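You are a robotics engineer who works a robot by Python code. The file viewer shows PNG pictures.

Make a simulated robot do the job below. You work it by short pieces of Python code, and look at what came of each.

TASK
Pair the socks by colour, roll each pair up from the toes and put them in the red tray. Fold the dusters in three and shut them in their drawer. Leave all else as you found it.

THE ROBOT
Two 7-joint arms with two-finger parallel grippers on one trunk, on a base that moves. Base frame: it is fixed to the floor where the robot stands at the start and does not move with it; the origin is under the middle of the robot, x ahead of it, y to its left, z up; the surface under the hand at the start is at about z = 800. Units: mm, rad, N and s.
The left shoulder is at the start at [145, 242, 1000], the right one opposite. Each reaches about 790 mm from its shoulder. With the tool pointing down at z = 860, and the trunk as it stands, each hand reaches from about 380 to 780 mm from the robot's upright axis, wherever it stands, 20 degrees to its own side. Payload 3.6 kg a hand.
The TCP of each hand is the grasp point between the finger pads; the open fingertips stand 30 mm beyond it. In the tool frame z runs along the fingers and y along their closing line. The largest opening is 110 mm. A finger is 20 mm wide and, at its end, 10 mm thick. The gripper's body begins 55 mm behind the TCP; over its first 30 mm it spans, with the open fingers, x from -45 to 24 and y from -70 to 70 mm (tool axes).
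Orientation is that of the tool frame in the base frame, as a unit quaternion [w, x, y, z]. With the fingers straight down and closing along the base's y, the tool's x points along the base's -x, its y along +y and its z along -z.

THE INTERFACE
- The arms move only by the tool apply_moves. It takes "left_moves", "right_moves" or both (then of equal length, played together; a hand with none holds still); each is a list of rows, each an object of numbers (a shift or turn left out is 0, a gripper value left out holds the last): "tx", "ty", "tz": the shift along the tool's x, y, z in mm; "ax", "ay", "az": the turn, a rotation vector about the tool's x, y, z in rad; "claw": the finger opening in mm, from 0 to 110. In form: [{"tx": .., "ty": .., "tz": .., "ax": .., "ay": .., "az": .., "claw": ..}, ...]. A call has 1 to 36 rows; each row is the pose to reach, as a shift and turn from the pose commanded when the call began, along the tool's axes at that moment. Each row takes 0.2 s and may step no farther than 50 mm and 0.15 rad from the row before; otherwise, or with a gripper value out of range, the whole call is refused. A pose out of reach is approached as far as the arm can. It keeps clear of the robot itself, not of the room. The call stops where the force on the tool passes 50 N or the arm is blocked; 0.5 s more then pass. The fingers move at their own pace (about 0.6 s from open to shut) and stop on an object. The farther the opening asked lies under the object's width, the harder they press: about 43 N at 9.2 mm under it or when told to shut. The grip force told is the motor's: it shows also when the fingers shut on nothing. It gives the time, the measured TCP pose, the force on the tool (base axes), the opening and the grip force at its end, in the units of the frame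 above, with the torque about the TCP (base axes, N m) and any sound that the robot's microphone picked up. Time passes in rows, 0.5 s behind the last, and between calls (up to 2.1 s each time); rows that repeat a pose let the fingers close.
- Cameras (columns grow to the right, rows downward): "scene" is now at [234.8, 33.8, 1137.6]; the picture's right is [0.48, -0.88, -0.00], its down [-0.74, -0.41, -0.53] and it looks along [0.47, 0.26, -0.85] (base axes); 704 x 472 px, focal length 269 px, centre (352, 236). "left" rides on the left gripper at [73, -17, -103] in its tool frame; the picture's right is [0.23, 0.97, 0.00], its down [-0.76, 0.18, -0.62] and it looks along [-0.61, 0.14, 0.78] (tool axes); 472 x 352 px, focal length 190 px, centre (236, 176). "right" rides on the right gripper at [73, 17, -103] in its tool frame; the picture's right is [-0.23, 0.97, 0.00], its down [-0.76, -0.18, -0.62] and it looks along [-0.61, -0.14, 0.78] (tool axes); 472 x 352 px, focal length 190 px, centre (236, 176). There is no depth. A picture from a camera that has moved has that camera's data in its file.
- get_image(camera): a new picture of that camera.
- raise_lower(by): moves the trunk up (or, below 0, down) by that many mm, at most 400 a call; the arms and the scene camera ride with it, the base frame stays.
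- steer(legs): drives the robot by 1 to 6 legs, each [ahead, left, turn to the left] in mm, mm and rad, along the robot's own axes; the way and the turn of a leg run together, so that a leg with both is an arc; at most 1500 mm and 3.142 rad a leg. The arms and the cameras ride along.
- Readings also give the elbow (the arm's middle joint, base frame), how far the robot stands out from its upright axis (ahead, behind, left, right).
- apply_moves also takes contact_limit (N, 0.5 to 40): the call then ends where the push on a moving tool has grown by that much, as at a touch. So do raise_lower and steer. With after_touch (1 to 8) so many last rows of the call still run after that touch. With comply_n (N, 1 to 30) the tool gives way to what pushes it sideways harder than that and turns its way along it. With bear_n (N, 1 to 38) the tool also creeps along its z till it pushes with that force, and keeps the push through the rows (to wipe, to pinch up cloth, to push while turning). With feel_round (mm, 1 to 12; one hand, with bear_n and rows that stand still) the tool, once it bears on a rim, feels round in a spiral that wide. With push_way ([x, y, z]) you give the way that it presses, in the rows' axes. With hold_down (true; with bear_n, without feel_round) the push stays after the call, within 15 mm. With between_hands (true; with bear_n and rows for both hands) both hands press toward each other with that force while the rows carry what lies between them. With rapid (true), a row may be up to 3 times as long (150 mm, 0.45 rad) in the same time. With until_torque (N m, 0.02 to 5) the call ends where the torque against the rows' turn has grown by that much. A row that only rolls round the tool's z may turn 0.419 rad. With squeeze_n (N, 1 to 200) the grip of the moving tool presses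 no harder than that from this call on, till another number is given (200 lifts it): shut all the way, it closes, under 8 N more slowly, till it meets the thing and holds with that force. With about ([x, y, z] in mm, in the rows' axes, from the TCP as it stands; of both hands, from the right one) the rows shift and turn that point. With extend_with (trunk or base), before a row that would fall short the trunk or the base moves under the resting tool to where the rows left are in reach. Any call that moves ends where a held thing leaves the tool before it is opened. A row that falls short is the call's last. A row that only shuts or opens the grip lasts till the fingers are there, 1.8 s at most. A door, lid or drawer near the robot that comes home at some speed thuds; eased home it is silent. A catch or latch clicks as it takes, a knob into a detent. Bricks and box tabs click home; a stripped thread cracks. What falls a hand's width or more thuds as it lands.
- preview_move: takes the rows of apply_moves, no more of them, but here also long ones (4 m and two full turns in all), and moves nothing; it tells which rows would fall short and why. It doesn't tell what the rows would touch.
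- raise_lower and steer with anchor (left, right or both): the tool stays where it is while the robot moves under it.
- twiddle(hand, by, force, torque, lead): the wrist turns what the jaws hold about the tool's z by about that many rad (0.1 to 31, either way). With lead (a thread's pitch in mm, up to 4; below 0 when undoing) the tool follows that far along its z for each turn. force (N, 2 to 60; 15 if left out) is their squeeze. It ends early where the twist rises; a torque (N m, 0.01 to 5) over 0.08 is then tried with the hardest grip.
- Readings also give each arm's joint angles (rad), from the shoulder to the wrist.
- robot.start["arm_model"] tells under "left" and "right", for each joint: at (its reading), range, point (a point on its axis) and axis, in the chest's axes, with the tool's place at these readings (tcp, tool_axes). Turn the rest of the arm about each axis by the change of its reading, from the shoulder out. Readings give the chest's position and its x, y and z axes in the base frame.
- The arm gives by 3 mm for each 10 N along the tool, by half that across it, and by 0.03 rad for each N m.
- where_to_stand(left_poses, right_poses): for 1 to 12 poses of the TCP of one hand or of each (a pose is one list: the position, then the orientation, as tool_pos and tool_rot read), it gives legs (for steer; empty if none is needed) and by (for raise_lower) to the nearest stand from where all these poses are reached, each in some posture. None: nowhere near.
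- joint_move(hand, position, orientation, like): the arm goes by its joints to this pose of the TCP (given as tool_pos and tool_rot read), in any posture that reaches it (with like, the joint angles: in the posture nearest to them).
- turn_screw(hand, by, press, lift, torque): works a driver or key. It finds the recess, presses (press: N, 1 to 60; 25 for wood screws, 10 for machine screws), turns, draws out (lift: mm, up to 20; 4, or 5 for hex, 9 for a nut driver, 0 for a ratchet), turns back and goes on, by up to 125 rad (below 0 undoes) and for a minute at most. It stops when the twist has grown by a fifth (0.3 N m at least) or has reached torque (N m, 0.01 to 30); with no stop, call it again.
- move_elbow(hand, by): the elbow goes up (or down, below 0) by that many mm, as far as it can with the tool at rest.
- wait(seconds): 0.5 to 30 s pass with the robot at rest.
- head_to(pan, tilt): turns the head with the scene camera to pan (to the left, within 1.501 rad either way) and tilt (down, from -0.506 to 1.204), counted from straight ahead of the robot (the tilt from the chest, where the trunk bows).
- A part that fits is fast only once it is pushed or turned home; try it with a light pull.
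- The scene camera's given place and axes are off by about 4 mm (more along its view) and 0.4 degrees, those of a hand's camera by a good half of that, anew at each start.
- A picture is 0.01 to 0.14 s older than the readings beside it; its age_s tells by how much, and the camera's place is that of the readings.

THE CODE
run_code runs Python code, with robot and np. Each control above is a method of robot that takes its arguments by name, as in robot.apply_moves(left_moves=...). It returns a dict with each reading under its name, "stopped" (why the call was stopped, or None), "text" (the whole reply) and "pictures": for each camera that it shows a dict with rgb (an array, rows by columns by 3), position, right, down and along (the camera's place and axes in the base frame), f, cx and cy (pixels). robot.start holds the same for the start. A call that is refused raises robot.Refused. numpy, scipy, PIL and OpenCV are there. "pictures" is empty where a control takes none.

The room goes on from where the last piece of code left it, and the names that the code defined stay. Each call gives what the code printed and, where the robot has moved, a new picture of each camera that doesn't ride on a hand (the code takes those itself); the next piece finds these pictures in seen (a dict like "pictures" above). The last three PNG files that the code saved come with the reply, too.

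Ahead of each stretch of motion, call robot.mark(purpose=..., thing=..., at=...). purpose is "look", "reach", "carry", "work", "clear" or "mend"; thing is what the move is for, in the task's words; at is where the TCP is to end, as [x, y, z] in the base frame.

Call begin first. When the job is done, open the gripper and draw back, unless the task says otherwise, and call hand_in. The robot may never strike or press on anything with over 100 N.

Request:
begin()

```text
The code runs in /workdir/runs/start0.
time_s: 0.0
left_tool_pos: [568.4, 135.9, 922.6]
left_tool_rot: [0.003, -0.001, 1.0, 0.001]
left_contact_force: [0.0, 0.0, 0.0]
left_moment: [0.0, 0.0, 0.0]
left_finger_gap: 110.1
left_gripper_force: 0.0
left_joint angles: [1.854, 0.478, -1.098, 1.656, 2.674, -2.693, 2.297]
left_elbow: [434.1, 362.0, 991.0]
right_tool_pos: [457.3, -133.7, 900.8]
right_tool_rot: [-0.001, -0.001, 1.0, 0.005]
right_contact_force: [0.0, 0.0, 0.0]
right_moment: [0.0, 0.0, 0.0]
right_finger_gap: 110.1
right_gripper_force: 0.0
right_joint angles: [1.988, 0.667, -1.314, 2.133, -2.168, 2.232, -2.445]
right_elbow: [407.3, -412.0, 1023.0]
trunk travel left (down, up): [-120.0, 643.0]
robot x, y, heading: [-1.7, -1.0, 0.002]
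stands out: [630.0, 270.0, 440.0, 480.0]
chest position: [127.3, 0.0, 1006.6]
chest axes: [[0.936, 0.0, -0.3521], [0.0, 1.0, 0.0], [0.3521, 0.0, 0.936]]
head pan, tilt: [0.504, 1.007]
at 0 s; pictures: scene
```

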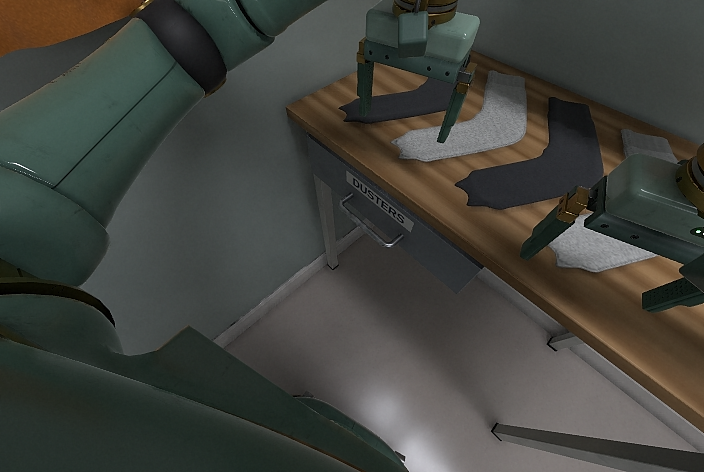

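```python
from PIL import Image
import json
def save(p,name,s=1):
    im=Image.fromarray(np.asarray(p['rgb']).astype(np.uint8))
    if s!=1: im=im.resize((int(im.width*s),int(im.height*s)),Image.LANCZOS)
    im.save(name)
print(robot.start.keys())
print(robot.start['text'])
print(robot.start['arm_model'])
for c in ['left','right']:
    r=robot.get_image(camera=c)
    p=r['pictures'][c]
    save(p,c+'.png',2)
    print({k:v for k,v in p.items() if k!='rgb'})
p=robot.start['pictures']['scene']
print({k:v for k,v in p.items() if k!='rgb'})
save(p,'scene.png',2)
```

```text
dict_keys(['stopped', 'text', 'time_s', 'left_tool_pos', 'left_tool_rot', 'left_contact_force', 'left_moment', 'left_finger_gap', 'left_gripper_force', 'left_joint angles', 'left_elbow', 'right_tool_pos', 'right_tool_rot', 'right_contact_force', 'right_moment', 'right_finger_gap', 'right_gripper_force', 'right_joint angles', 'right_elbow', 'trunk travel left (down, up)', 'robot x, y, heading', 'stands out', 'chest position', 'chest axes', 'head pan, tilt', 'pictures', 'arm_model'])
time_s: 0.0
left_tool_pos: [568.4, 135.9, 922.6]
left_tool_rot: [0.003, -0.001, 1.0, 0.001]
left_contact_force: [0.0, 0.0, 0.0]
left_moment: [0.0, 0.0, 0.0]
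left_finger_gap: 110.1
left_gripper_force: 0.0
left_joint angles: [1.854, 0.478, -1.098, 1.656, 2.674, -2.693, 2.297]
left_elbow: [434.1, 362.0, 991.0]
right_tool_pos: [457.3, -133.7, 900.8]
right_tool_rot: [-0.001, -0.001, 1.0, 0.005]
right_contact_force: [0.0, 0.0, 0.0]
right_moment: [0.0, 0.0, 0.0]
right_finger_gap: 110.1
right_gripper_force: 0.0
right_joint angles: [1.988, 0.667, -1.314, 2.133, -2.168, 2.232, -2.445]
right_elbow: [407.3, -412.0, 1023.0]
trunk travel left (down, up): [-120.0, 643.0]
robot x, y, heading: [-1.7, -1.0, 0.002]
stands out: [630.0, 270.0, 440.0, 480.0]
chest position: [127.3, 0.0, 1006.6]
chest axes: [[0.936, 0.0, -0.3521], [0.0, 1.0, 0.0], [0.3521, 0.0, 0.936]]
head pan, tilt: [0.504, 1.007]
{'left': {'at': [1.85389, 0.47822, -1.09799, 1.65597, 2.67315, -2.69374, 2.29633], 'range': [[-1.15192, 2.96706], [-0.40143, 2.56563], [-2.56563, 2.56563], [0.03491, 2.51327], [-2.86234, 2.86234], [-2.86234, 2.86234], [-3.00197, 3.00197]], 'point': [[19.1, 173.7, 0.1], [19.1, 241.7, 0.1], [98.9, 284.8, 23.3], [292.8, 362.3, 93.7], [336.0, 297.5, 151.0], [373.6, 135.6, 254.6], [393.3, 135.6, 203.2]], 'axis': [[0.0, -1.0, 0.0], [-0.28, 0.0, 0.96], [-0.8523, -0.4602, -0.2486], [0.4505, -0.4043, -0.796], [-0.1924, 0.8267, -0.5287], [-0.7852, 0.5728, 0.2354], [-0.3578, -0.001, 0.9338]], 'slides': [False, False, False, False, False, False, False], 'tcp': [441.6, 135.8, 77.2], 'tool_axes': [[-0.9338, -0.0019, -0.3578], [-0.0022, 1.0, 0.0003], [0.3578, 0.001, -0.9338]]}, 'right': {'at': [1.98776, 0.66602, -1.31353, 2.13262, -2.16735, 2.23228, -2.44468], 'range': [[-1.15192, 2.96706], [-0.40143, 2.56563], [-2.56563, 2.56563], [0.03491, 2.51327], [-2.86234, 2.86234], [-2.86234, 2.86234], [-3.00197, 3.00197]], 'point': [[19.1, -173.7, 0.1], [19.1, -241.7, 0.1], [86.4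, -299.5, 29.9], [256.3, -412.3, 113.4], [280.2, -326.1, 150.0], [278.6, -135.6, 195.5], [297.9, -135.1, 144.0]], 'axis': [[0.0, -1.0, 0.0], [0.4056, 0.0, -0.914], [0.7187, -0.6179, 0.319], [-0.5359, -0.2, 0.8202], [-0.008, 0.9727, 0.2319], [-0.348, 0.6681, -0.6576], [0.3509, 0.0098, -0.9364]], 'slides': [False, False, False, False, False, False, False], 'tcp': [345.3, -133.7, 17.6], 'tool_axes': [[-0.9364, -0.0013, -0.3509], [-0.0046, 1.0, 0.0087], [0.3509, 0.0098, -0.9364]]}}
{'position': array([ 495.4,  118.8, 1025.8]), 'right': array([-2.286e-01,  9.735e-01, -1.000e-04]), 'down': array([0.7579, 0.178 , 0.6275]), 'along': array([ 0.611 ,  0.1434, -0.7786]), 'f': 190.5, 'cx': 236.0, 'cy': 176.0, 'age_s': 0.045}
{'position': array([ 384.6, -117.4, 1005.2]), 'right': array([0.2266, 0.974 , 0.0093]), 'down': array([ 0.7631, -0.1834,  0.6198]), 'along': array([ 0.6053, -0.1334, -0.7848]), 'f': 190.5, 'cx': 236.0, 'cy': 176.0, 'age_s': 0.044}
{'position': array([ 234.8,   33.8, 1137.6]), 'right': array([ 4.839e-01, -8.751e-01, -4.000e-04]), 'down': array([-0.7401, -0.409 , -0.5339]), 'along': array([ 0.467 ,  0.2587, -0.8456]), 'f': 269.3, 'cx': 352.0, 'cy': 236.0, 'age_s': 0.022}
at 0 s; pictures: left.png, right.png, scene.png
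```

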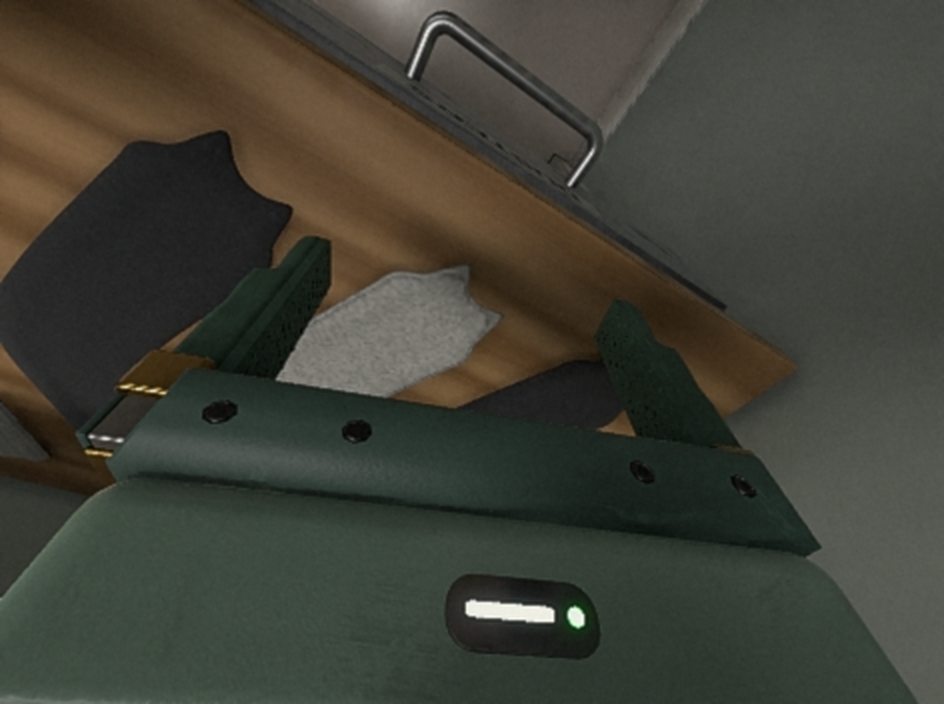

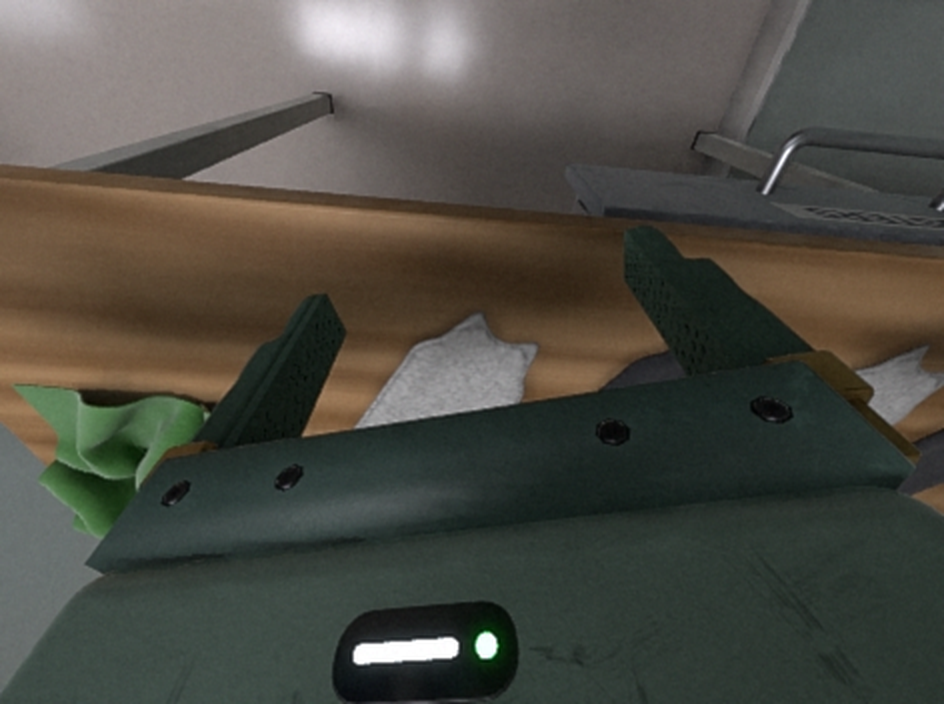

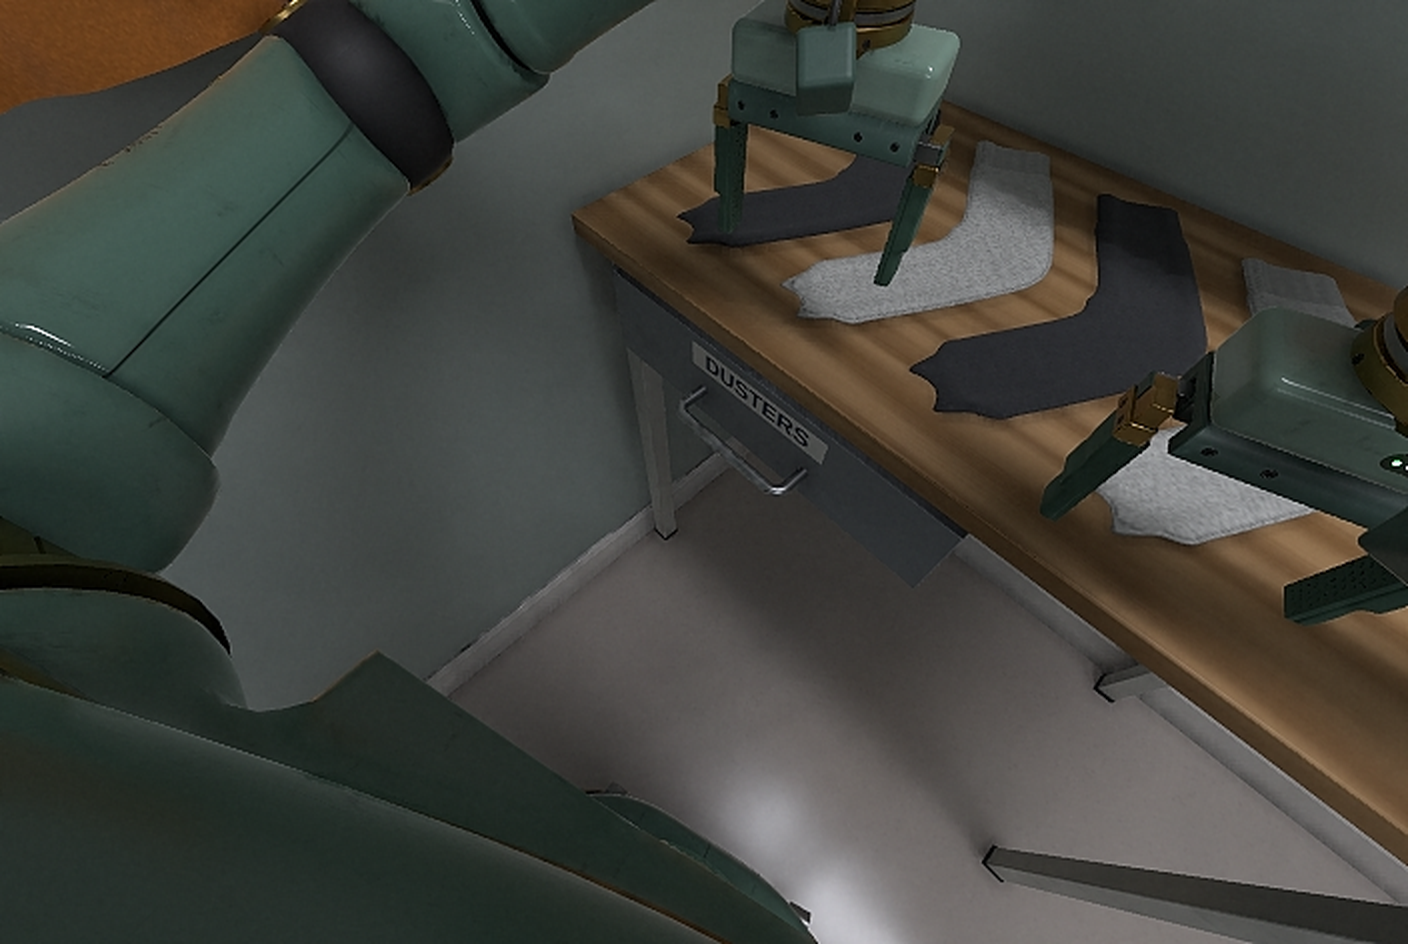

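```python
pics={}
pics['s0']=robot.start['pictures']['scene']
robot.mark(purpose="look",thing="dusters and red tray",at=[457,-134,901])
r=robot.head_to(pan=-0.6,tilt=0.75)
print(r['text'])
p=robot.get_image(camera='scene')['pictures']['scene']
pics['s1']=p
save(p,'s1.png',2)
```

```text
time_s: 1.7
left_tool_pos: [568.3, 135.4, 922.8]
left_tool_rot: [0.003, -0.001, 1.0, 0.001]
left_contact_force: [0.0, 0.0, -0.1]
left_moment: [0.0, 0.0, 0.0]
left_finger_gap: 110.1
left_gripper_force: 0.1
left_joint angles: [1.855, 0.476, -1.1, 1.655, 2.674, -2.693, 2.297]
left_elbow: [434.0, 362.1, 992.1]
right_tool_pos: [457.4, -133.3, 900.6]
right_tool_rot: [-0.002, -0.001, 1.0, 0.005]
right_contact_force: [-0.2, -0.1, 0.0]
right_moment: [0.01, -0.02, 0.0]
right_finger_gap: 110.1
right_gripper_force: 0.2
right_joint angles: [1.988, 0.665, -1.314, 2.131, -2.168, 2.232, -2.443]
right_elbow: [407.0, -412.0, 1022.1]
trunk travel left (down, up): [-120.0, 643.0]
robot x, y, heading: [-1.7, -1.0, 0.002]
stands out: [630.0, 270.0, 440.0, 480.0]
chest position: [127.3, 0.0, 1006.6]
chest axes: [[0.936, 0.0, -0.3521], [0.0, 1.0, 0.0], [0.3521, 0.0, 0.936]]
head pan, tilt: [-0.599, 0.749]
at 2 s; pictures: scene, s1.png
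```

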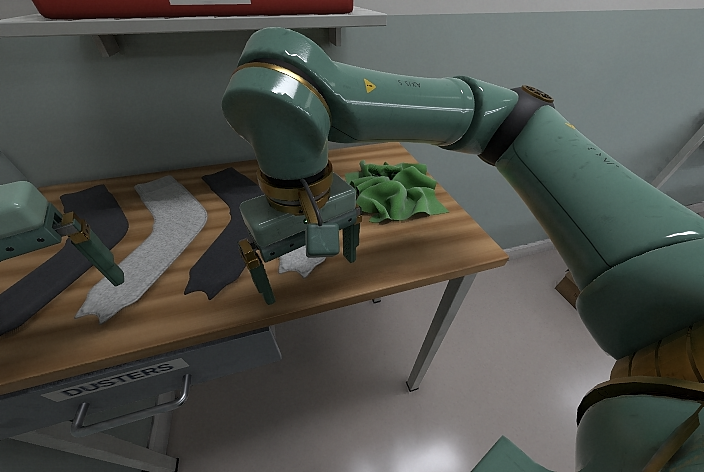

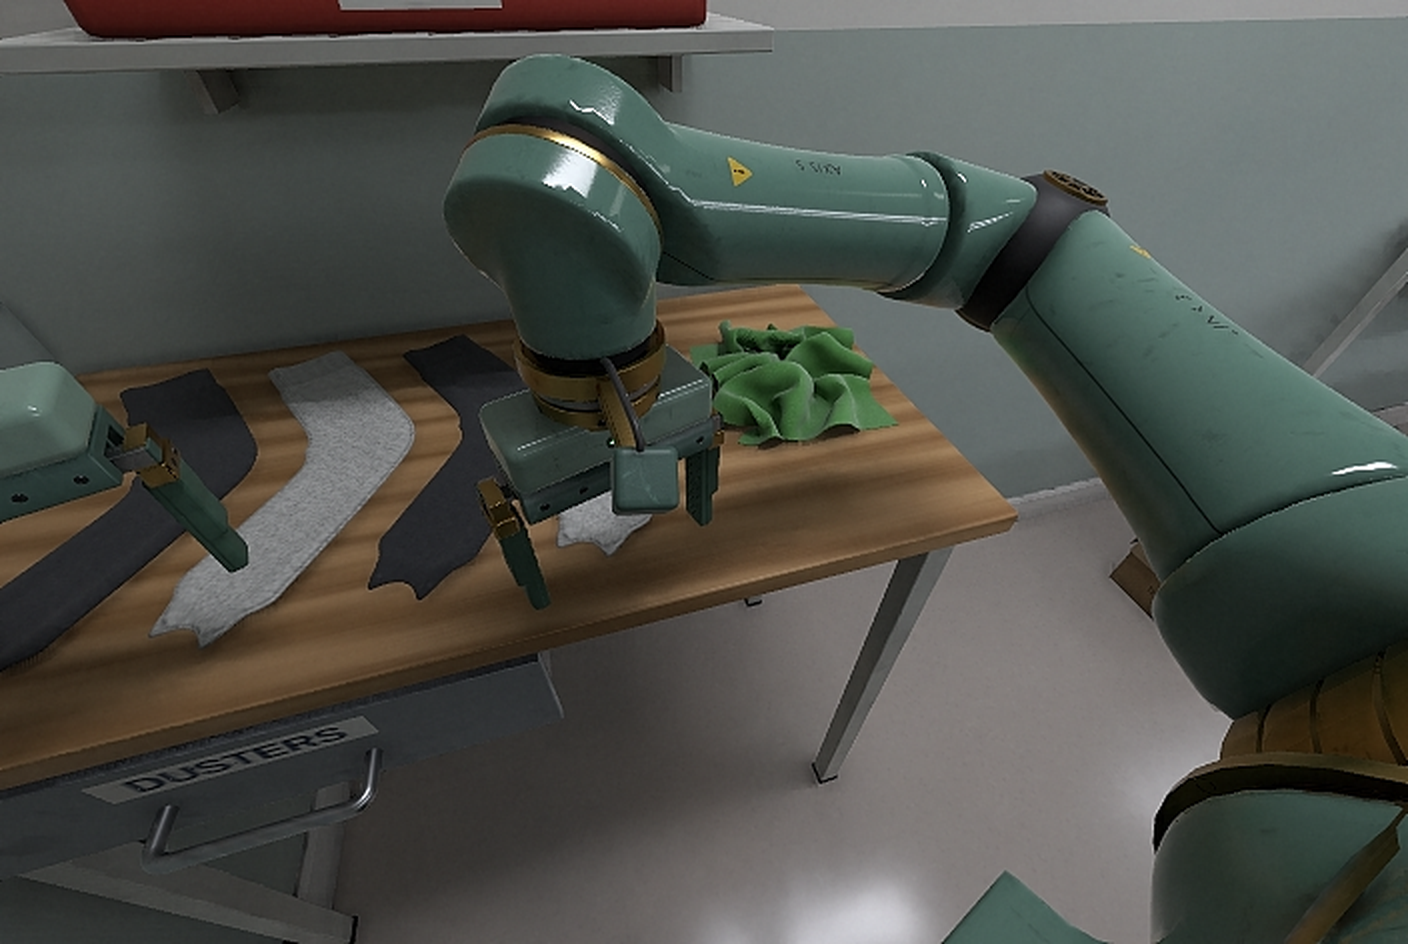

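```python
import cv2
from scipy.spatial.transform import Rotation as Rot
def ray(p,u,v):
    d=np.array(p['along'])+np.array(p['right'])*(u-p['cx'])/p['f']+np.array(p['down'])*(v-p['cy'])/p['f']
    return d/np.linalg.norm(d)
def onz(p,u,v,z=800):
    d=ray(p,u,v); o=np.array(p['position']); return o+d*(z-o[2])/d[2]
def proj(p,P):
    P=np.asarray(P,float)-np.array(p['position'])
    w=P@np.array(p['along'])
    return np.stack([p['cx']+p['f']*(P@np.array(p['right']))/w, p['cy']+p['f']*(P@np.array(p['down']))/w],-1),w
def tri(obs):
    A=np.zeros((3,3));b=np.zeros(3)
    for p,u,v in obs:
        d=ray(p,u,v);M=np.eye(3)-np.outer(d,d);A+=M;b+=M@np.array(p['position'])
    X=np.linalg.solve(A,b)
    return X,[float(np.linalg.norm(np.cross(X-np.array(p['position']),ray(p,u,v)))) for p,u,v in obs]
def ortho(p,x0=250,x1=1000,y0=-750,y1=650,z=800,s=1.0,grid=50,name=None,gain=1.0):
    xs=np.arange(x1,x0,-1/s); ys=np.arange(y1,y0,-1/s)
    X,Y=np.meshgrid(xs,ys,indexing='ij')
    uv,w=proj(p,np.stack([X,Y,np.full_like(X,z)],-1))
    uv[w<=0]=-100
    im=cv2.remap(np.asarray(p['rgb']).astype(np.uint8),uv[...,0].astype(np.float32)-0.5,uv[...,1].astype(np.float32)-0.5,cv2.INTER_CUBIC)
    im=np.clip(im.astype(float)*gain,0,255).astype(np.uint8)
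    if grid:
        ov=im.copy()
        for x in range(int(np.ceil(x0/grid)*grid),int(x1)+1,grid):
            r=int((x1-x)*s); cv2.line(ov,(0,r),(im.shape[1],r),(0,255,255),1)
        for y in range(int(np.ceil(y0/grid)*grid),int(y1)+1,grid):
            c=int((y1-y)*s); cv2.line(ov,(c,0),(c,im.shape[0]),(0,255,255),1)
        im=cv2.addWeighted(ov,0.25,im,0.75,0)
        for x in range(int(np.ceil(x0/grid)*grid),int(x1)+1,grid):
            r=int((x1-x)*s); cv2.putText(im,str(x),(2,r-2),0,0.4,(255,255,0),1)
        for y in range(int(np.ceil(y0/grid)*grid),int(y1)+1,grid):
            c=int((y1-y)*s); cv2.putText(im,str(y),(c+1,12),0,0.4,(255,255,0),1)
    if name: Image.fromarray(im).save(name)
    return im
ortho(pics['s0'],name='o0.png',gain=1.4); ortho(pics['s1'],name='o1.png',gain=1.4)
print({k:v for k,v in pics['s1'].items() if k!='rgb'})
```

```text
{'position': array([ 242.9,  -47.2, 1157.5]), 'right': array([-5.633e-01, -8.262e-01,  4.000e-04]), 'down': array([-0.5634,  0.3838, -0.7316]), 'along': array([ 0.6043, -0.4124, -0.6817]), 'f': 269.3, 'cx': 352.0, 'cy': 236.0, 'age_s': 0.024}
at 2 s; pictures: o0.png, o1.png
```

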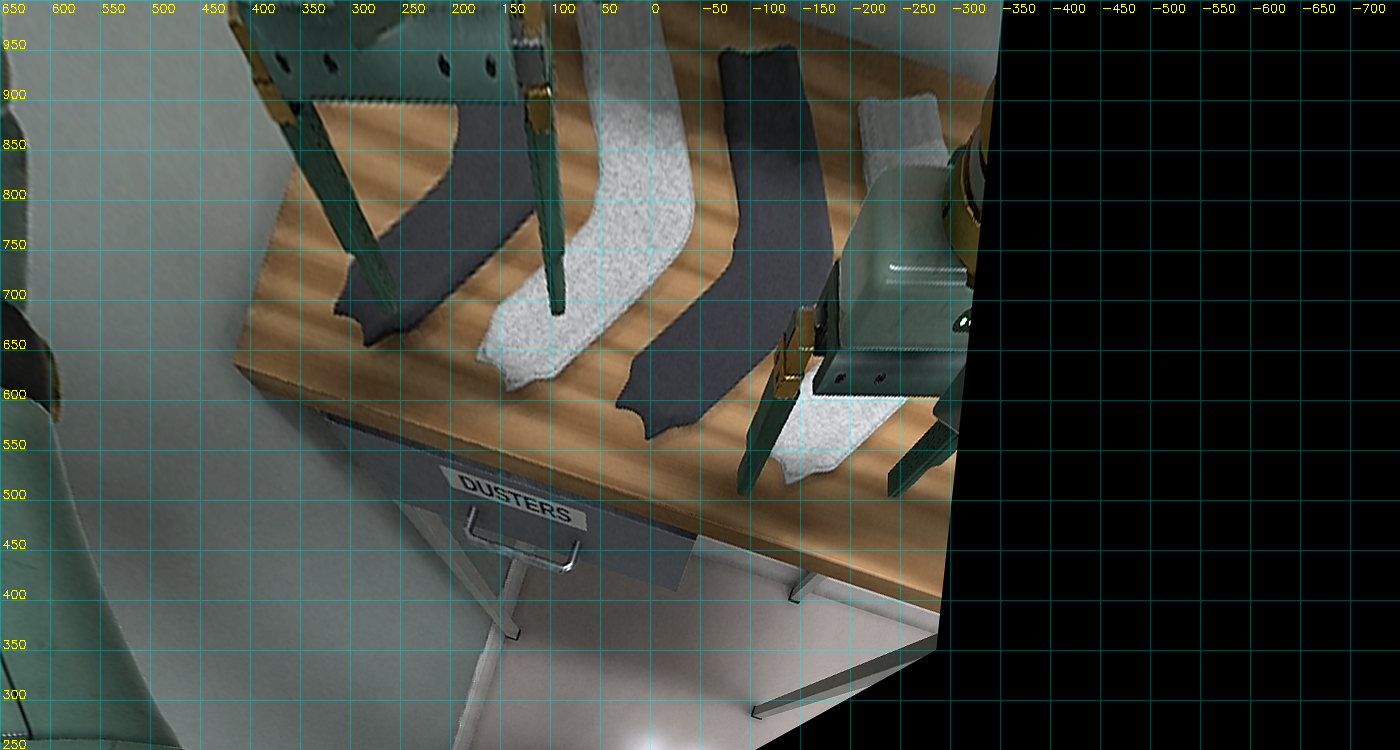

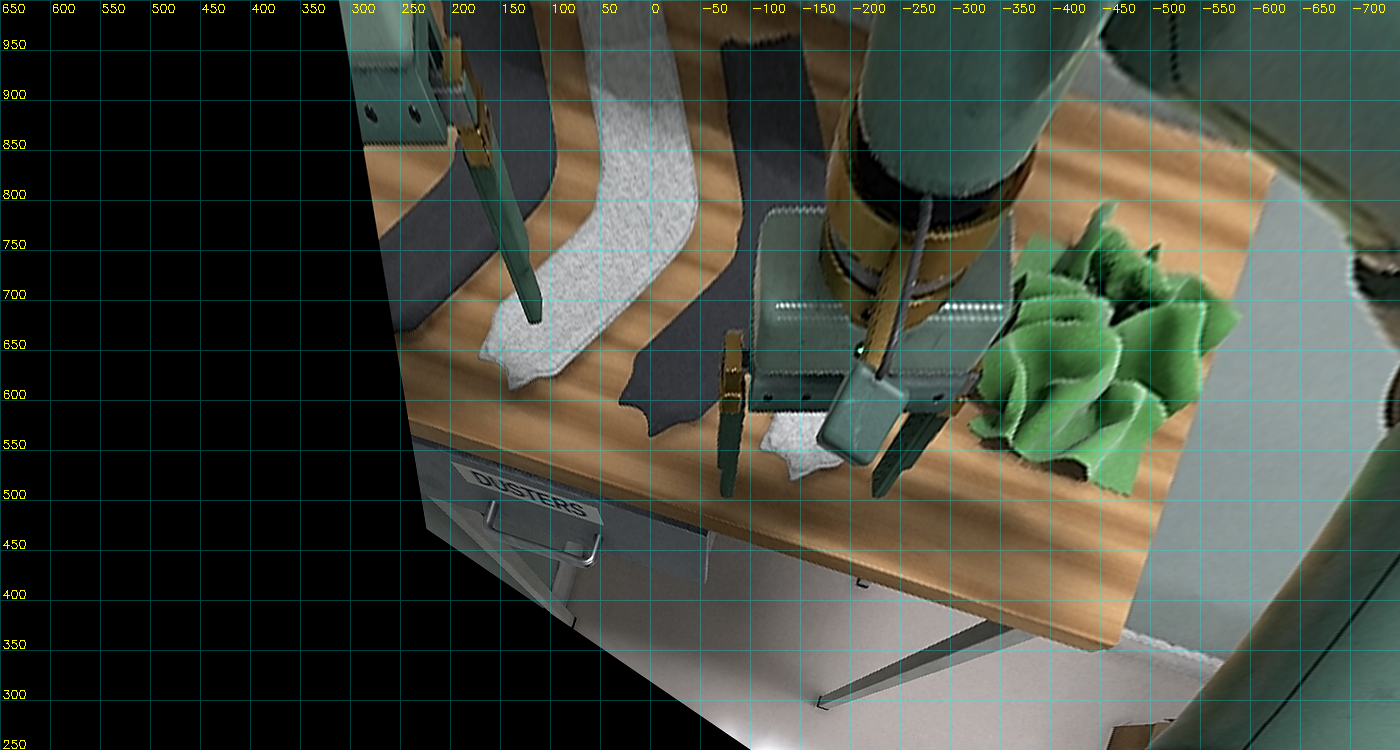

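```python
robot.mark(purpose="look",thing="red tray",at=[457,-134,901])
r=robot.head_to(pan=-0.1,tilt=0.25)
p=robot.get_image(camera='scene')['pictures']['scene']
pics['s2']=p
save(p,'s2.png',2)
print({k:v for k,v in p.items() if k!='rgb'})
```

```text
{'position': array([ 267.8,   -9.6, 1202.9]), 'right': array([-1.009e-01, -9.949e-01,  1.000e-04]), 'down': array([-0.2479,  0.0251, -0.9685]), 'along': array([ 0.9635, -0.0977, -0.2491]), 'f': 269.3, 'cx': 352.0, 'cy': 236.0, 'age_s': 0.049}
at 3 s; pictures: scene, s2.png
```

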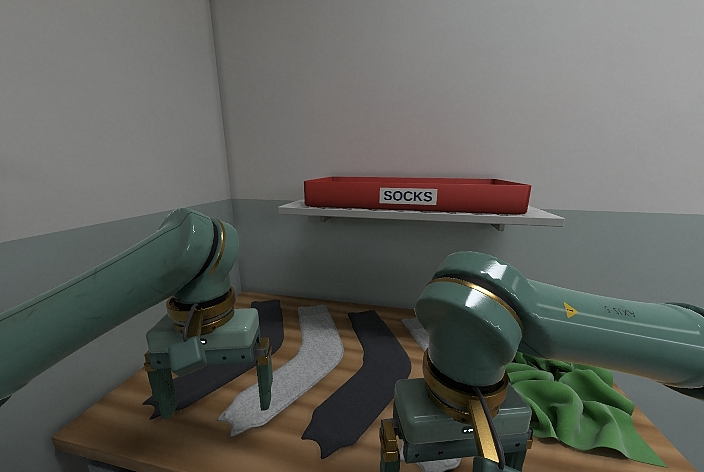

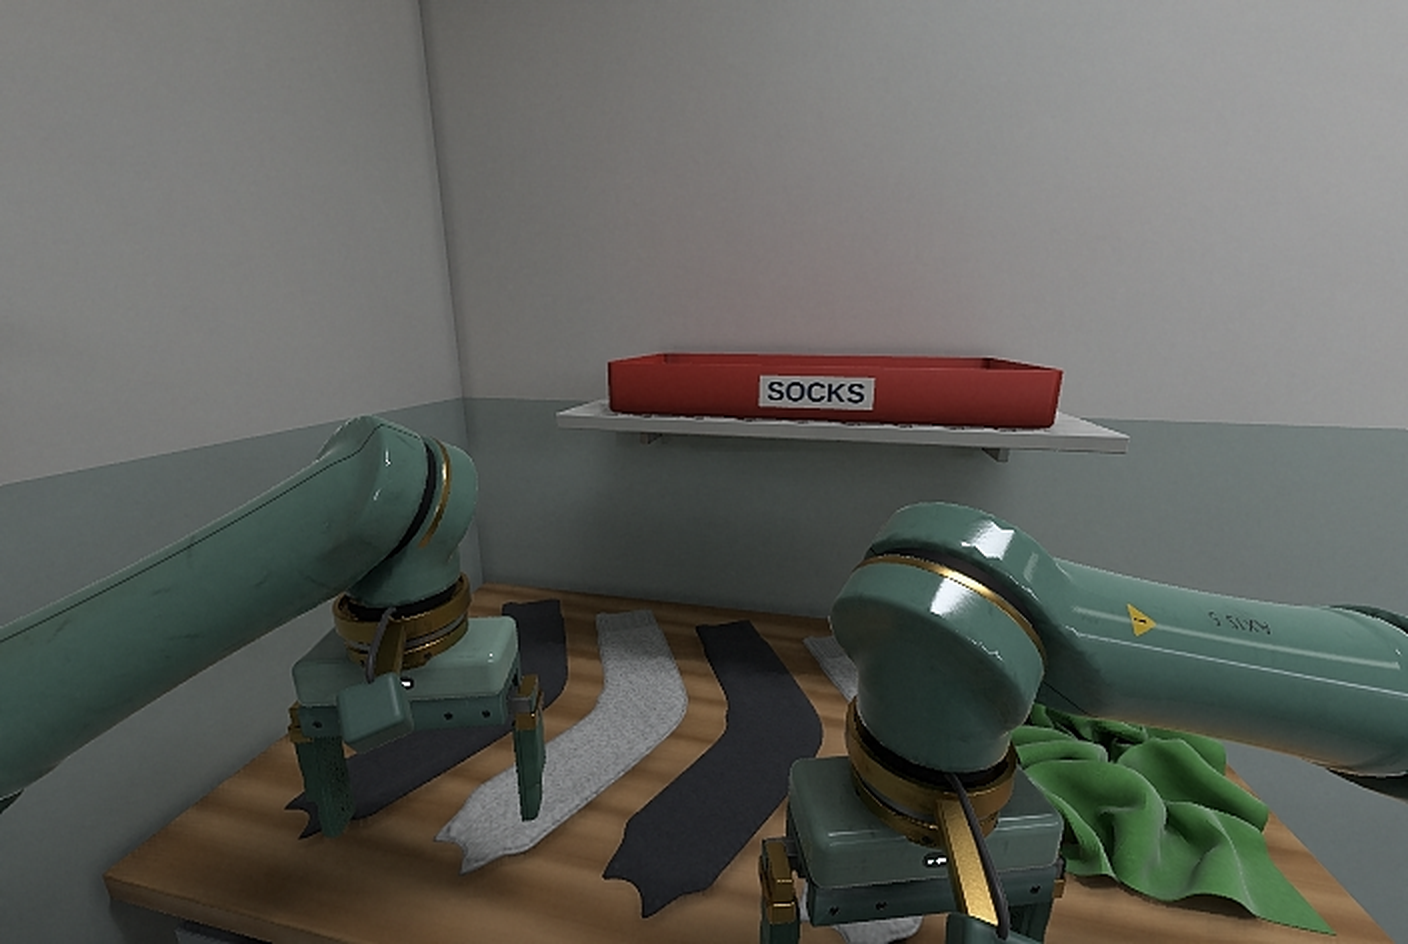

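```python
s0,s1,s2=pics['s0'],pics['s1'],pics['s2']
def T2(*obs): 
    X,e=tri([(p,u/2,v/2) for p,u,v in obs]); return X.round(0),np.round(e,1)
print('shelf front right top',T2((s1,773,30),(s2,1128,437)))
print('shelf front right bot',T2((s1,773,49),(s2,1126,452)))
print('tray right bottom',T2((s1,706,24),(s2,1054,425)))
print('tray left bottom',T2((s1,88,36),(s2,611,411)))
print('table left corner',T2((s0,572,215),(s2,105,879)))
print('toe2',T2((s0,801,317),(s1,202,646),(s2,465,872)))
print('toe3',T2((s0,935,410),(s1,419,599),(s2,645,917)))
print('toe3b',T2((s0,911,370),(s1,369,587),(s2,603,877)))
print('cuff3',T2((s0,1099,196),(s1,403,353),(s2,695,627)))
print('duster corner',T2((s1,897,426),(s2,1334,933)))
for nm,(p,u,v) in dict(L=(s0,572,215),L2=(s2,105,879),R=(s1,1018,516),RB=(s1,797,284),LB=(s2,483,584)).items():
    print(nm,onz(p,u/2,v/2).round())
ortho(s2,x0=400,x1=1200,name='o2.png',gain=1.4)
def crop(p,u0,v0,u1,v1,s,name,gain=1):
    im=np.clip(np.asarray(p['rgb'])[v0:v1,u0:u1].astype(float)*gain,0,255).astype(np.uint8)
    Image.fromarray(im).resize((int((u1-u0)*s),int((v1-v0)*s)),Image.BICUBIC).save(name)
crop(s1,330,140,480,240,8,'c1.png',1.3)
crop(s2,490,335,690,472,6,'c2.png',1.5)
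```

```text
shelf front right top (array([ 660., -395., 1123.]), array([1.3, 1.3]))
shelf front right bot (array([ 658., -394., 1111.]), array([1.7, 1.7]))
tray right bottom (array([ 698., -359., 1126.]), array([0.4, 0.4]))
tray left bottom (array([ 825.,   29., 1126.]), array([0.7, 0.7]))
table left corner (array([625., 405., 808.]), array([0.9, 0.9]))
toe2 (array([614., 142., 796.]), array([0.7, 0.9, 0.5]))
toe3 (array([571.,   3., 791.]), array([0.6, 1.5, 1. ]))
toe3b (array([604.,  34., 793.]), array([0.8, 2.5, 2.1]))
cuff3 (array([959., -70., 796.]), array([3.2, 4.5, 3.1]))
duster corner (array([ 512., -489.,  787.]), array([0.9, 0.9]))
L [636. 416. 800.]
L2 [633. 412. 800.]
R [ 354. -463.  800.]
RB [ 833. -625.  800.]
LB [1120.  273.  800.]
at 3 s; pictures: o2.png, c1.png, c2.png
```

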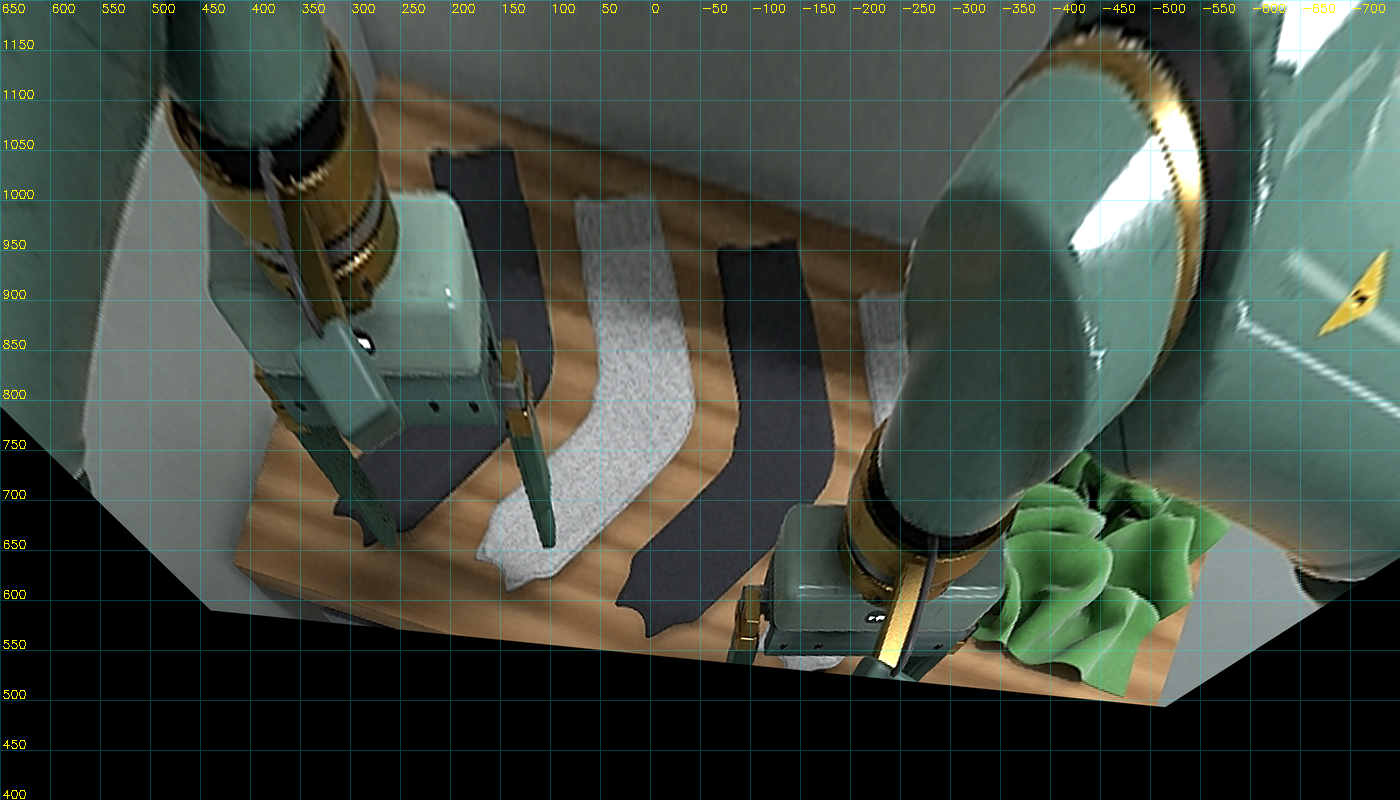

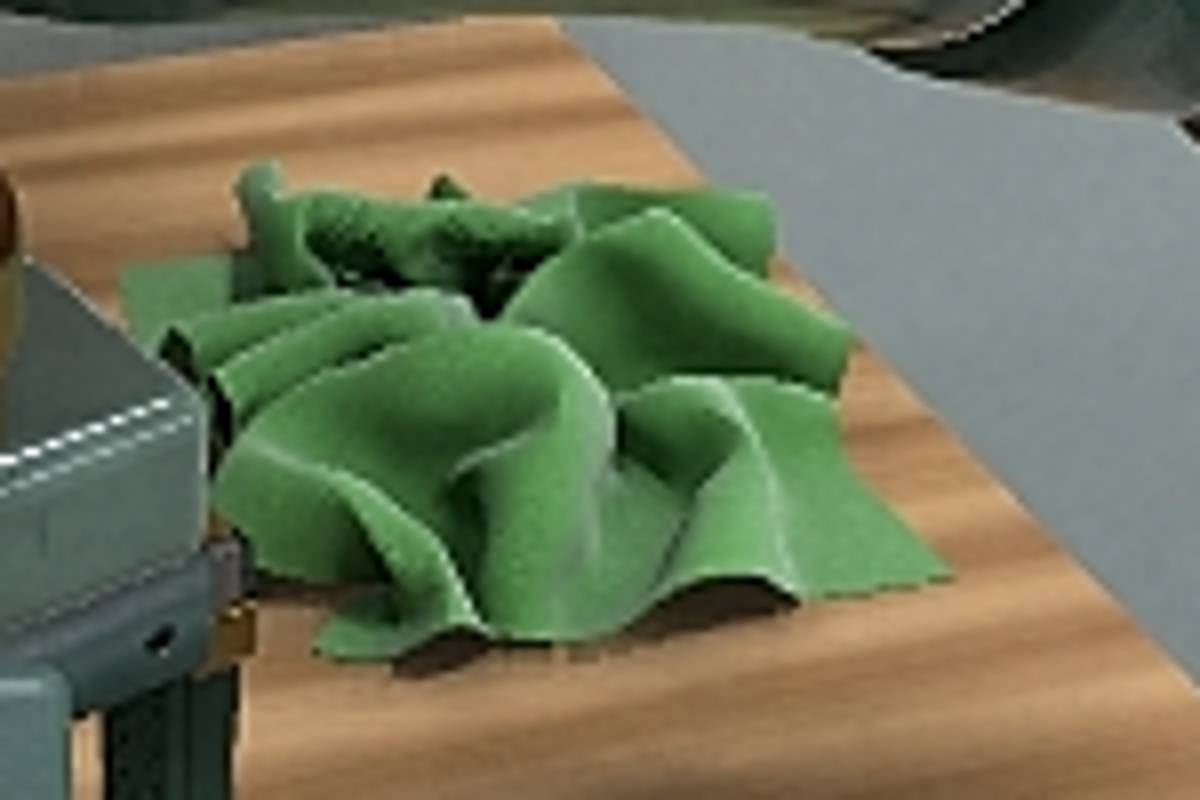

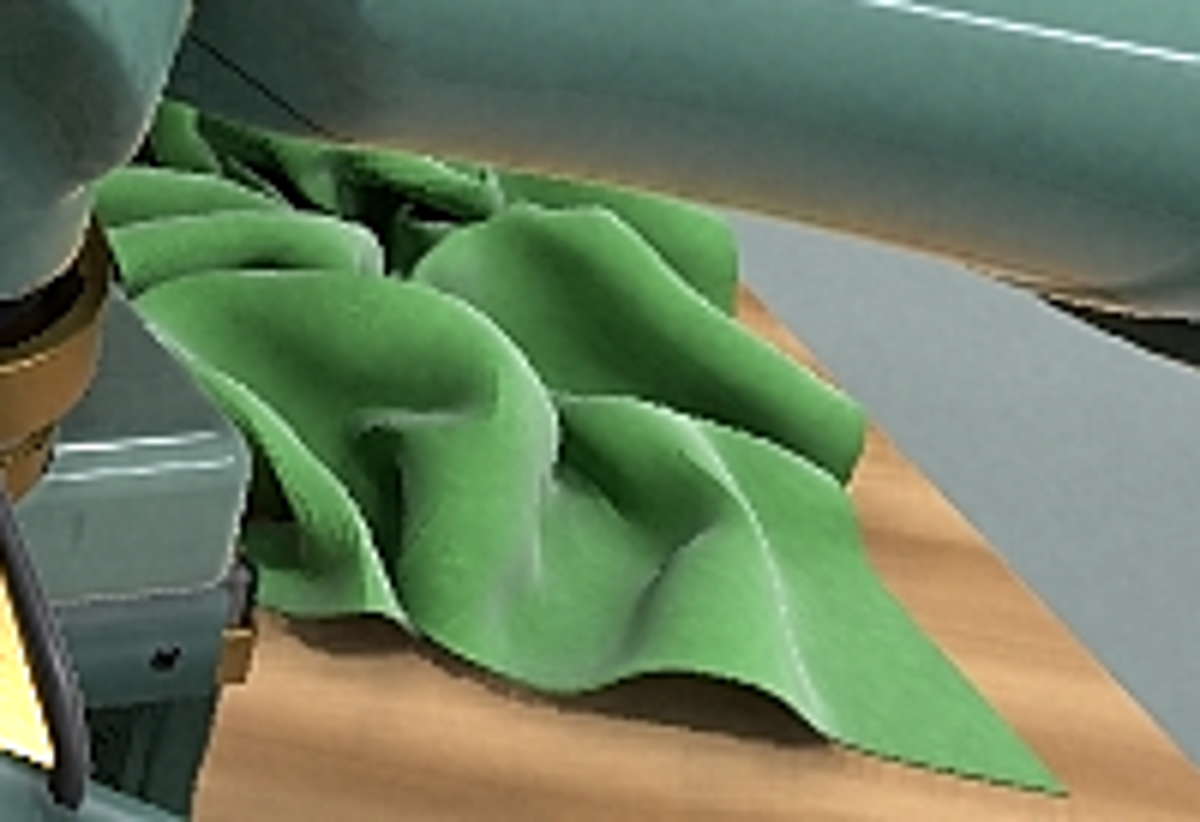

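```python
TH=-0.310
def Rz(t): return np.array([[np.cos(t),-np.sin(t),0],[np.sin(t),np.cos(t),0],[0,0,1]])
RT=Rz(TH)   # table axes (a,l,z) in base
def toT(P): return np.asarray(P,float)@RT
def toB(P): return np.asarray(P,float)@RT.T
def camT(p):
    q=dict(p)
    for k in ['position','right','down','along']: q[k]=toT(p[k])
    return q
print('wrist top',T2((s1,545,55),(s2,945,503)))
# floor line of left wall, wall corner
for nm,(p,u,v,z) in dict(wallfloor1=(s0,455,693,0),wallfloor2=(s0,650,530,0),legFL=(s0,666,540,0),legBR=(s0,1105,700,0),legFR=(s0,990,878,0),legFR2=(s1,822,783,0)).items():
    print(nm,toT(onz(p,u/2,v/2,z)).round())
for nm,obs in dict(h1=((s0,700,388),(s1,172,808)),h2=((s0,803,470),(s1,375,752)),hb1=((s0,683,408),(s1,148,862)),hb2=((s0,776,490),(s1,368,800)),dr_br=((s0,917,587),(s1,563,717)),dr_tr=((s0,966,535),(s1,540,655))).items():
    X,e=T2(*obs); print(nm,toT(X).round(),e)
def ona(p,u,v,a):
    q=camT(p); d=ray(q,u,v); o=q['position']; return o+d*(a-o[0])/d[0]
for nm,(u,v) in dict(shelfL=(557,414),shelfR=(1128,437)).items(): print(nm,ona(s2,u/2,v/2,748).round())
for nm,(u,v) in dict(trayTL=(609,362),trayTR=(1063,370),trayBL=(611,411)).items(): print(nm,ona(s2,u/2,v/2,775).round())
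for nm,(u,v) in dict(trayBackL=(664,353),trayBackR=(990,358)).items(): print(nm,toT(onz(s2,u/2,v/2,1176)).round(),ona(s2,u/2,v/2,960).round())
for nm,(u,v) in dict(corner=(466,398),cornerlow=(484,584),brL=(648,443),brR=(1003,461)).items(): print(nm,ona(s2,u/2,v/2,995).round(),ona(s2,u/2,v/2,850).round())
print('bracket R',toT(T2((s1,680,91),(s2,1008,461))[0]),'L',toT(T2((s1,222,112),(s2,648,443))[0]))
ortho(camT(s2),x0=400,x1=1050,y0=-400,y1=650,s=1.3,name='o2.png',gain=1.4)
crop(s0,0,260,420,472,3,'c1.png',2.5)
```

```text
wrist top (array([ 475., -135., 1134.]), array([1.9, 1.9]))
wallfloor1 [-10. 588.   0.]
wallfloor2 [504. 597.   0.]
legFL [514. 552.   0.]
legBR [ 916. -302.    0.]
legFR [ 500. -296.    0.]
legFR2 [ 520. -292.    0.]
h1 [516. 433. 624.] [1.1 1.1]
h2 [497. 254. 659.] [0.5 0.5]
hb1 [446. 383. 691.] [0.6 0.6]
hb2 [465. 261. 644.] [1.2 1.2]
dr_br [494.  97. 630.] [0.5 0.5]
dr_tr [501.  97. 737.] [0.3 0.3]
shelfL [ 748.  326. 1126.]
shelfR [ 748. -174. 1122.]
trayTL [ 775.  279. 1175.]
trayTR [ 775. -129. 1173.]
trayBL [ 775.  279. 1126.]
trayBackL [1013.  291. 1176.] [ 960.  275. 1178.]
trayBackR [ 935. -115. 1176.] [ 960. -122. 1175.]
corner [ 995.  603. 1107.] [ 850.  499. 1126.]
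cornerlow [995. 608. 794.] [850. 503. 874.]
brL [ 995.  312. 1048.] [ 850.  265. 1079.]
brR [ 995. -163. 1045.] [ 850. -117. 1076.]
bracket R [ 902.52045027 -139.31919054 1065.        ] L [ 963.65009974  299.23316204 1056.        ]
at 3 s; pictures: o2.png, c1.png
```

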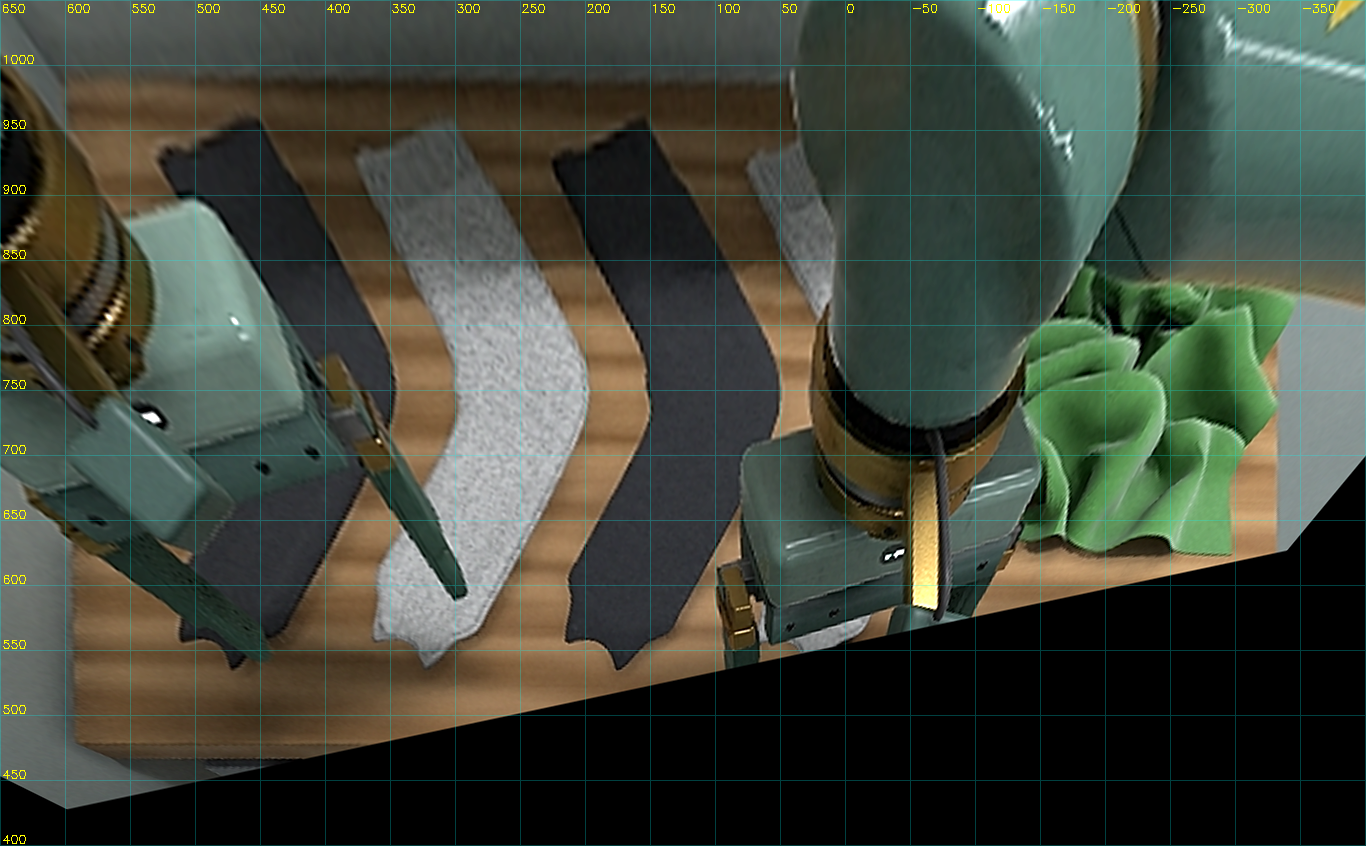

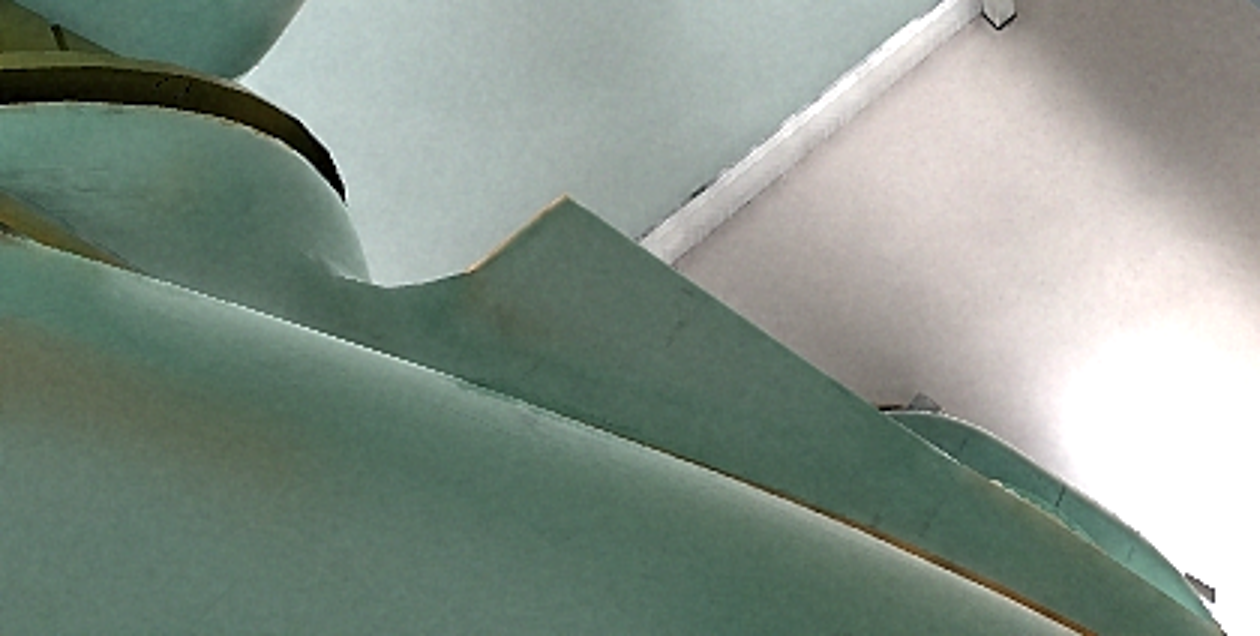

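```python
def mirror(p):
    q=dict(p)
    for k in ['position','right','down','along']: q[k]=np.array(p[k])*[1,-1,1]
    return q
print('chest corner',T2((s0,378,653),(mirror(s1),1005,872)))
for z in (250,350,450): print('base edge',z,onz(s0,620/2,792/2,z).round(),onz(s0,810/2,935/2,z).round(),onz(s0,720/2,850/2,z).round())
AM=robot.start['arm_model']
def rodr(ax,t):
    K=np.array([[0,-ax[2],ax[1]],[ax[2],0,-ax[0]],[-ax[1],ax[0],0]])
    return np.eye(3)+np.sin(t)*K+(1-np.cos(t))*K@K
MOD={}
for h in AM:
    m=AM[h]; ax=np.array(m['axis']); ax/=np.linalg.norm(ax,axis=1)[:,None]
    U,_,Vt=np.linalg.svd(np.array(m['tool_axes']).T)
    MOD[h]=dict(at=np.array(m['at']),rng=np.array(m['range']),pt=np.array(m['point']),ax=ax,tcp=np.array(m['tcp']),R=U@Vt)
def fkc(h,q):
    m=MOD[h]; R=np.eye(3); t=np.zeros(3); pts=[];axs=[]
    for i in range(7):
        pts.append(R@m['pt'][i]+t); axs.append(R@m['ax'][i])
        Ri=rodr(m['ax'][i],q[i]-m['at'][i])
        t=t+R@(m['pt'][i]-Ri@m['pt'][i]); R=R@Ri
    return R@m['tcp']+t,R@m['R'],np.array(pts),np.array(axs)
def chest_of(r): return np.array(r['chest position']),np.array(r['chest axes']).T
def fk(h,q,ch):
    p,R,pts,axs=fkc(h,q); c,C=ch
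    return C@p+c,C@R,pts@C.T+c,axs@C.T
def Q2R(q): return Rot.from_quat([q[1],q[2],q[3],q[0]]).as_matrix()
def R2Q(R):
    x,y,z,w=Rot.from_matrix(R).as_quat(); return [float(w),float(x),float(y),float(z)]
st=robot.start
for h in ['left','right']:
    p,R,pts,axs=fk(h,st[h+'_joint angles'],chest_of(st)); print(p.round(1),R.round(3),Q2R(st[h+'_tool_rot']).round(3),pts.round(),sep='\n')
    p,R,pts,axs=fkc(h,np.zeros(7)); print('zero',p.round(),R.round(2),pts.round(),axs.round(2),sep='\n')
```

```text
chest corner (array([224., 130., 986.]), array([0.6, 0.6]))
base edge 250 [198. 150. 250.] [ 184. -147.  250.] [207.  -6. 250.]
base edge 350 [202. 137. 350.] [ 190. -126.  350.] [210.  -1. 350.]
base edge 450 [206. 124. 450.] [ 196. -106.  450.] [213.   3. 450.]
[567.6 135.6 923.4]
[[-1.    -0.002  0.005]
 [-0.002  1.     0.   ]
 [-0.005  0.    -1.   ]]
[[-1.    -0.002  0.006]
 [-0.002  1.     0.002]
 [-0.006  0.002 -1.   ]]
[[ 145.  174. 1000.]
 [ 145.  242. 1000.]
 [ 228.  285.  994.]
 [ 434.  362.  991.]
 [ 495.  297. 1030.]
 [ 567.  136. 1113.]
 [ 567.  135. 1058.]]
zero
[  20.  242. -790.]
[[-1.  0.  0.]
 [ 0.  1.  0.]
 [-0.  0. -1.]]
[[  19.  174.    0.]
 [  19.  242.    0.]
 [  19.  242.  -94.]
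 [  48.  242. -312.]
 [  19.  242. -404.]
 [  19.  242. -600.]
 [  19.  242. -655.]]
[[ 0.   -1.    0.  ]
 [ 1.    0.    0.  ]
 [-0.   -0.    1.  ]
 [ 0.   -1.   -0.  ]
 [-0.    0.    1.  ]
 [-0.   -0.87  0.5 ]
 [-0.    0.    1.  ]]
[ 456.9 -134.   901.4]
[[-1.    -0.001 -0.   ]
 [-0.001  1.     0.009]
 [ 0.     0.009 -1.   ]]
[[-1.    -0.002 -0.002]
 [-0.002  1.     0.01 ]
 [ 0.002  0.01  -1.   ]]
[[ 145. -174. 1000.]
 [ 145. -242. 1000.]
 [ 219. -300. 1004.]
 [ 407. -413. 1023.]
 [ 442. -326. 1048.]
 [ 457. -136. 1091.]
 [ 457. -135. 1036.]]
zero
[  20. -241. -790.]
[[-1. -0.  0.]
 [-0.  1.  0.]
 [-0.  0. -1.]]
[[  19. -174.    0.]
 [  19. -242.    0.]
 [  19. -242.  -93.]
 [  48. -242. -312.]
 [  19. -242. -404.]
 [  19. -242. -600.]
 [  19. -242. -655.]]
[[ 0.   -1.    0.  ]
 [-1.    0.   -0.  ]
 [ 0.   -0.   -1.  ]
 [ 0.   -1.   -0.  ]
 [ 0.    0.   -1.  ]
 [ 0.   -0.87 -0.5 ]
 [ 0.    0.   -1.  ]]
at 3 s; pictures: none, as the robot has not moved
```

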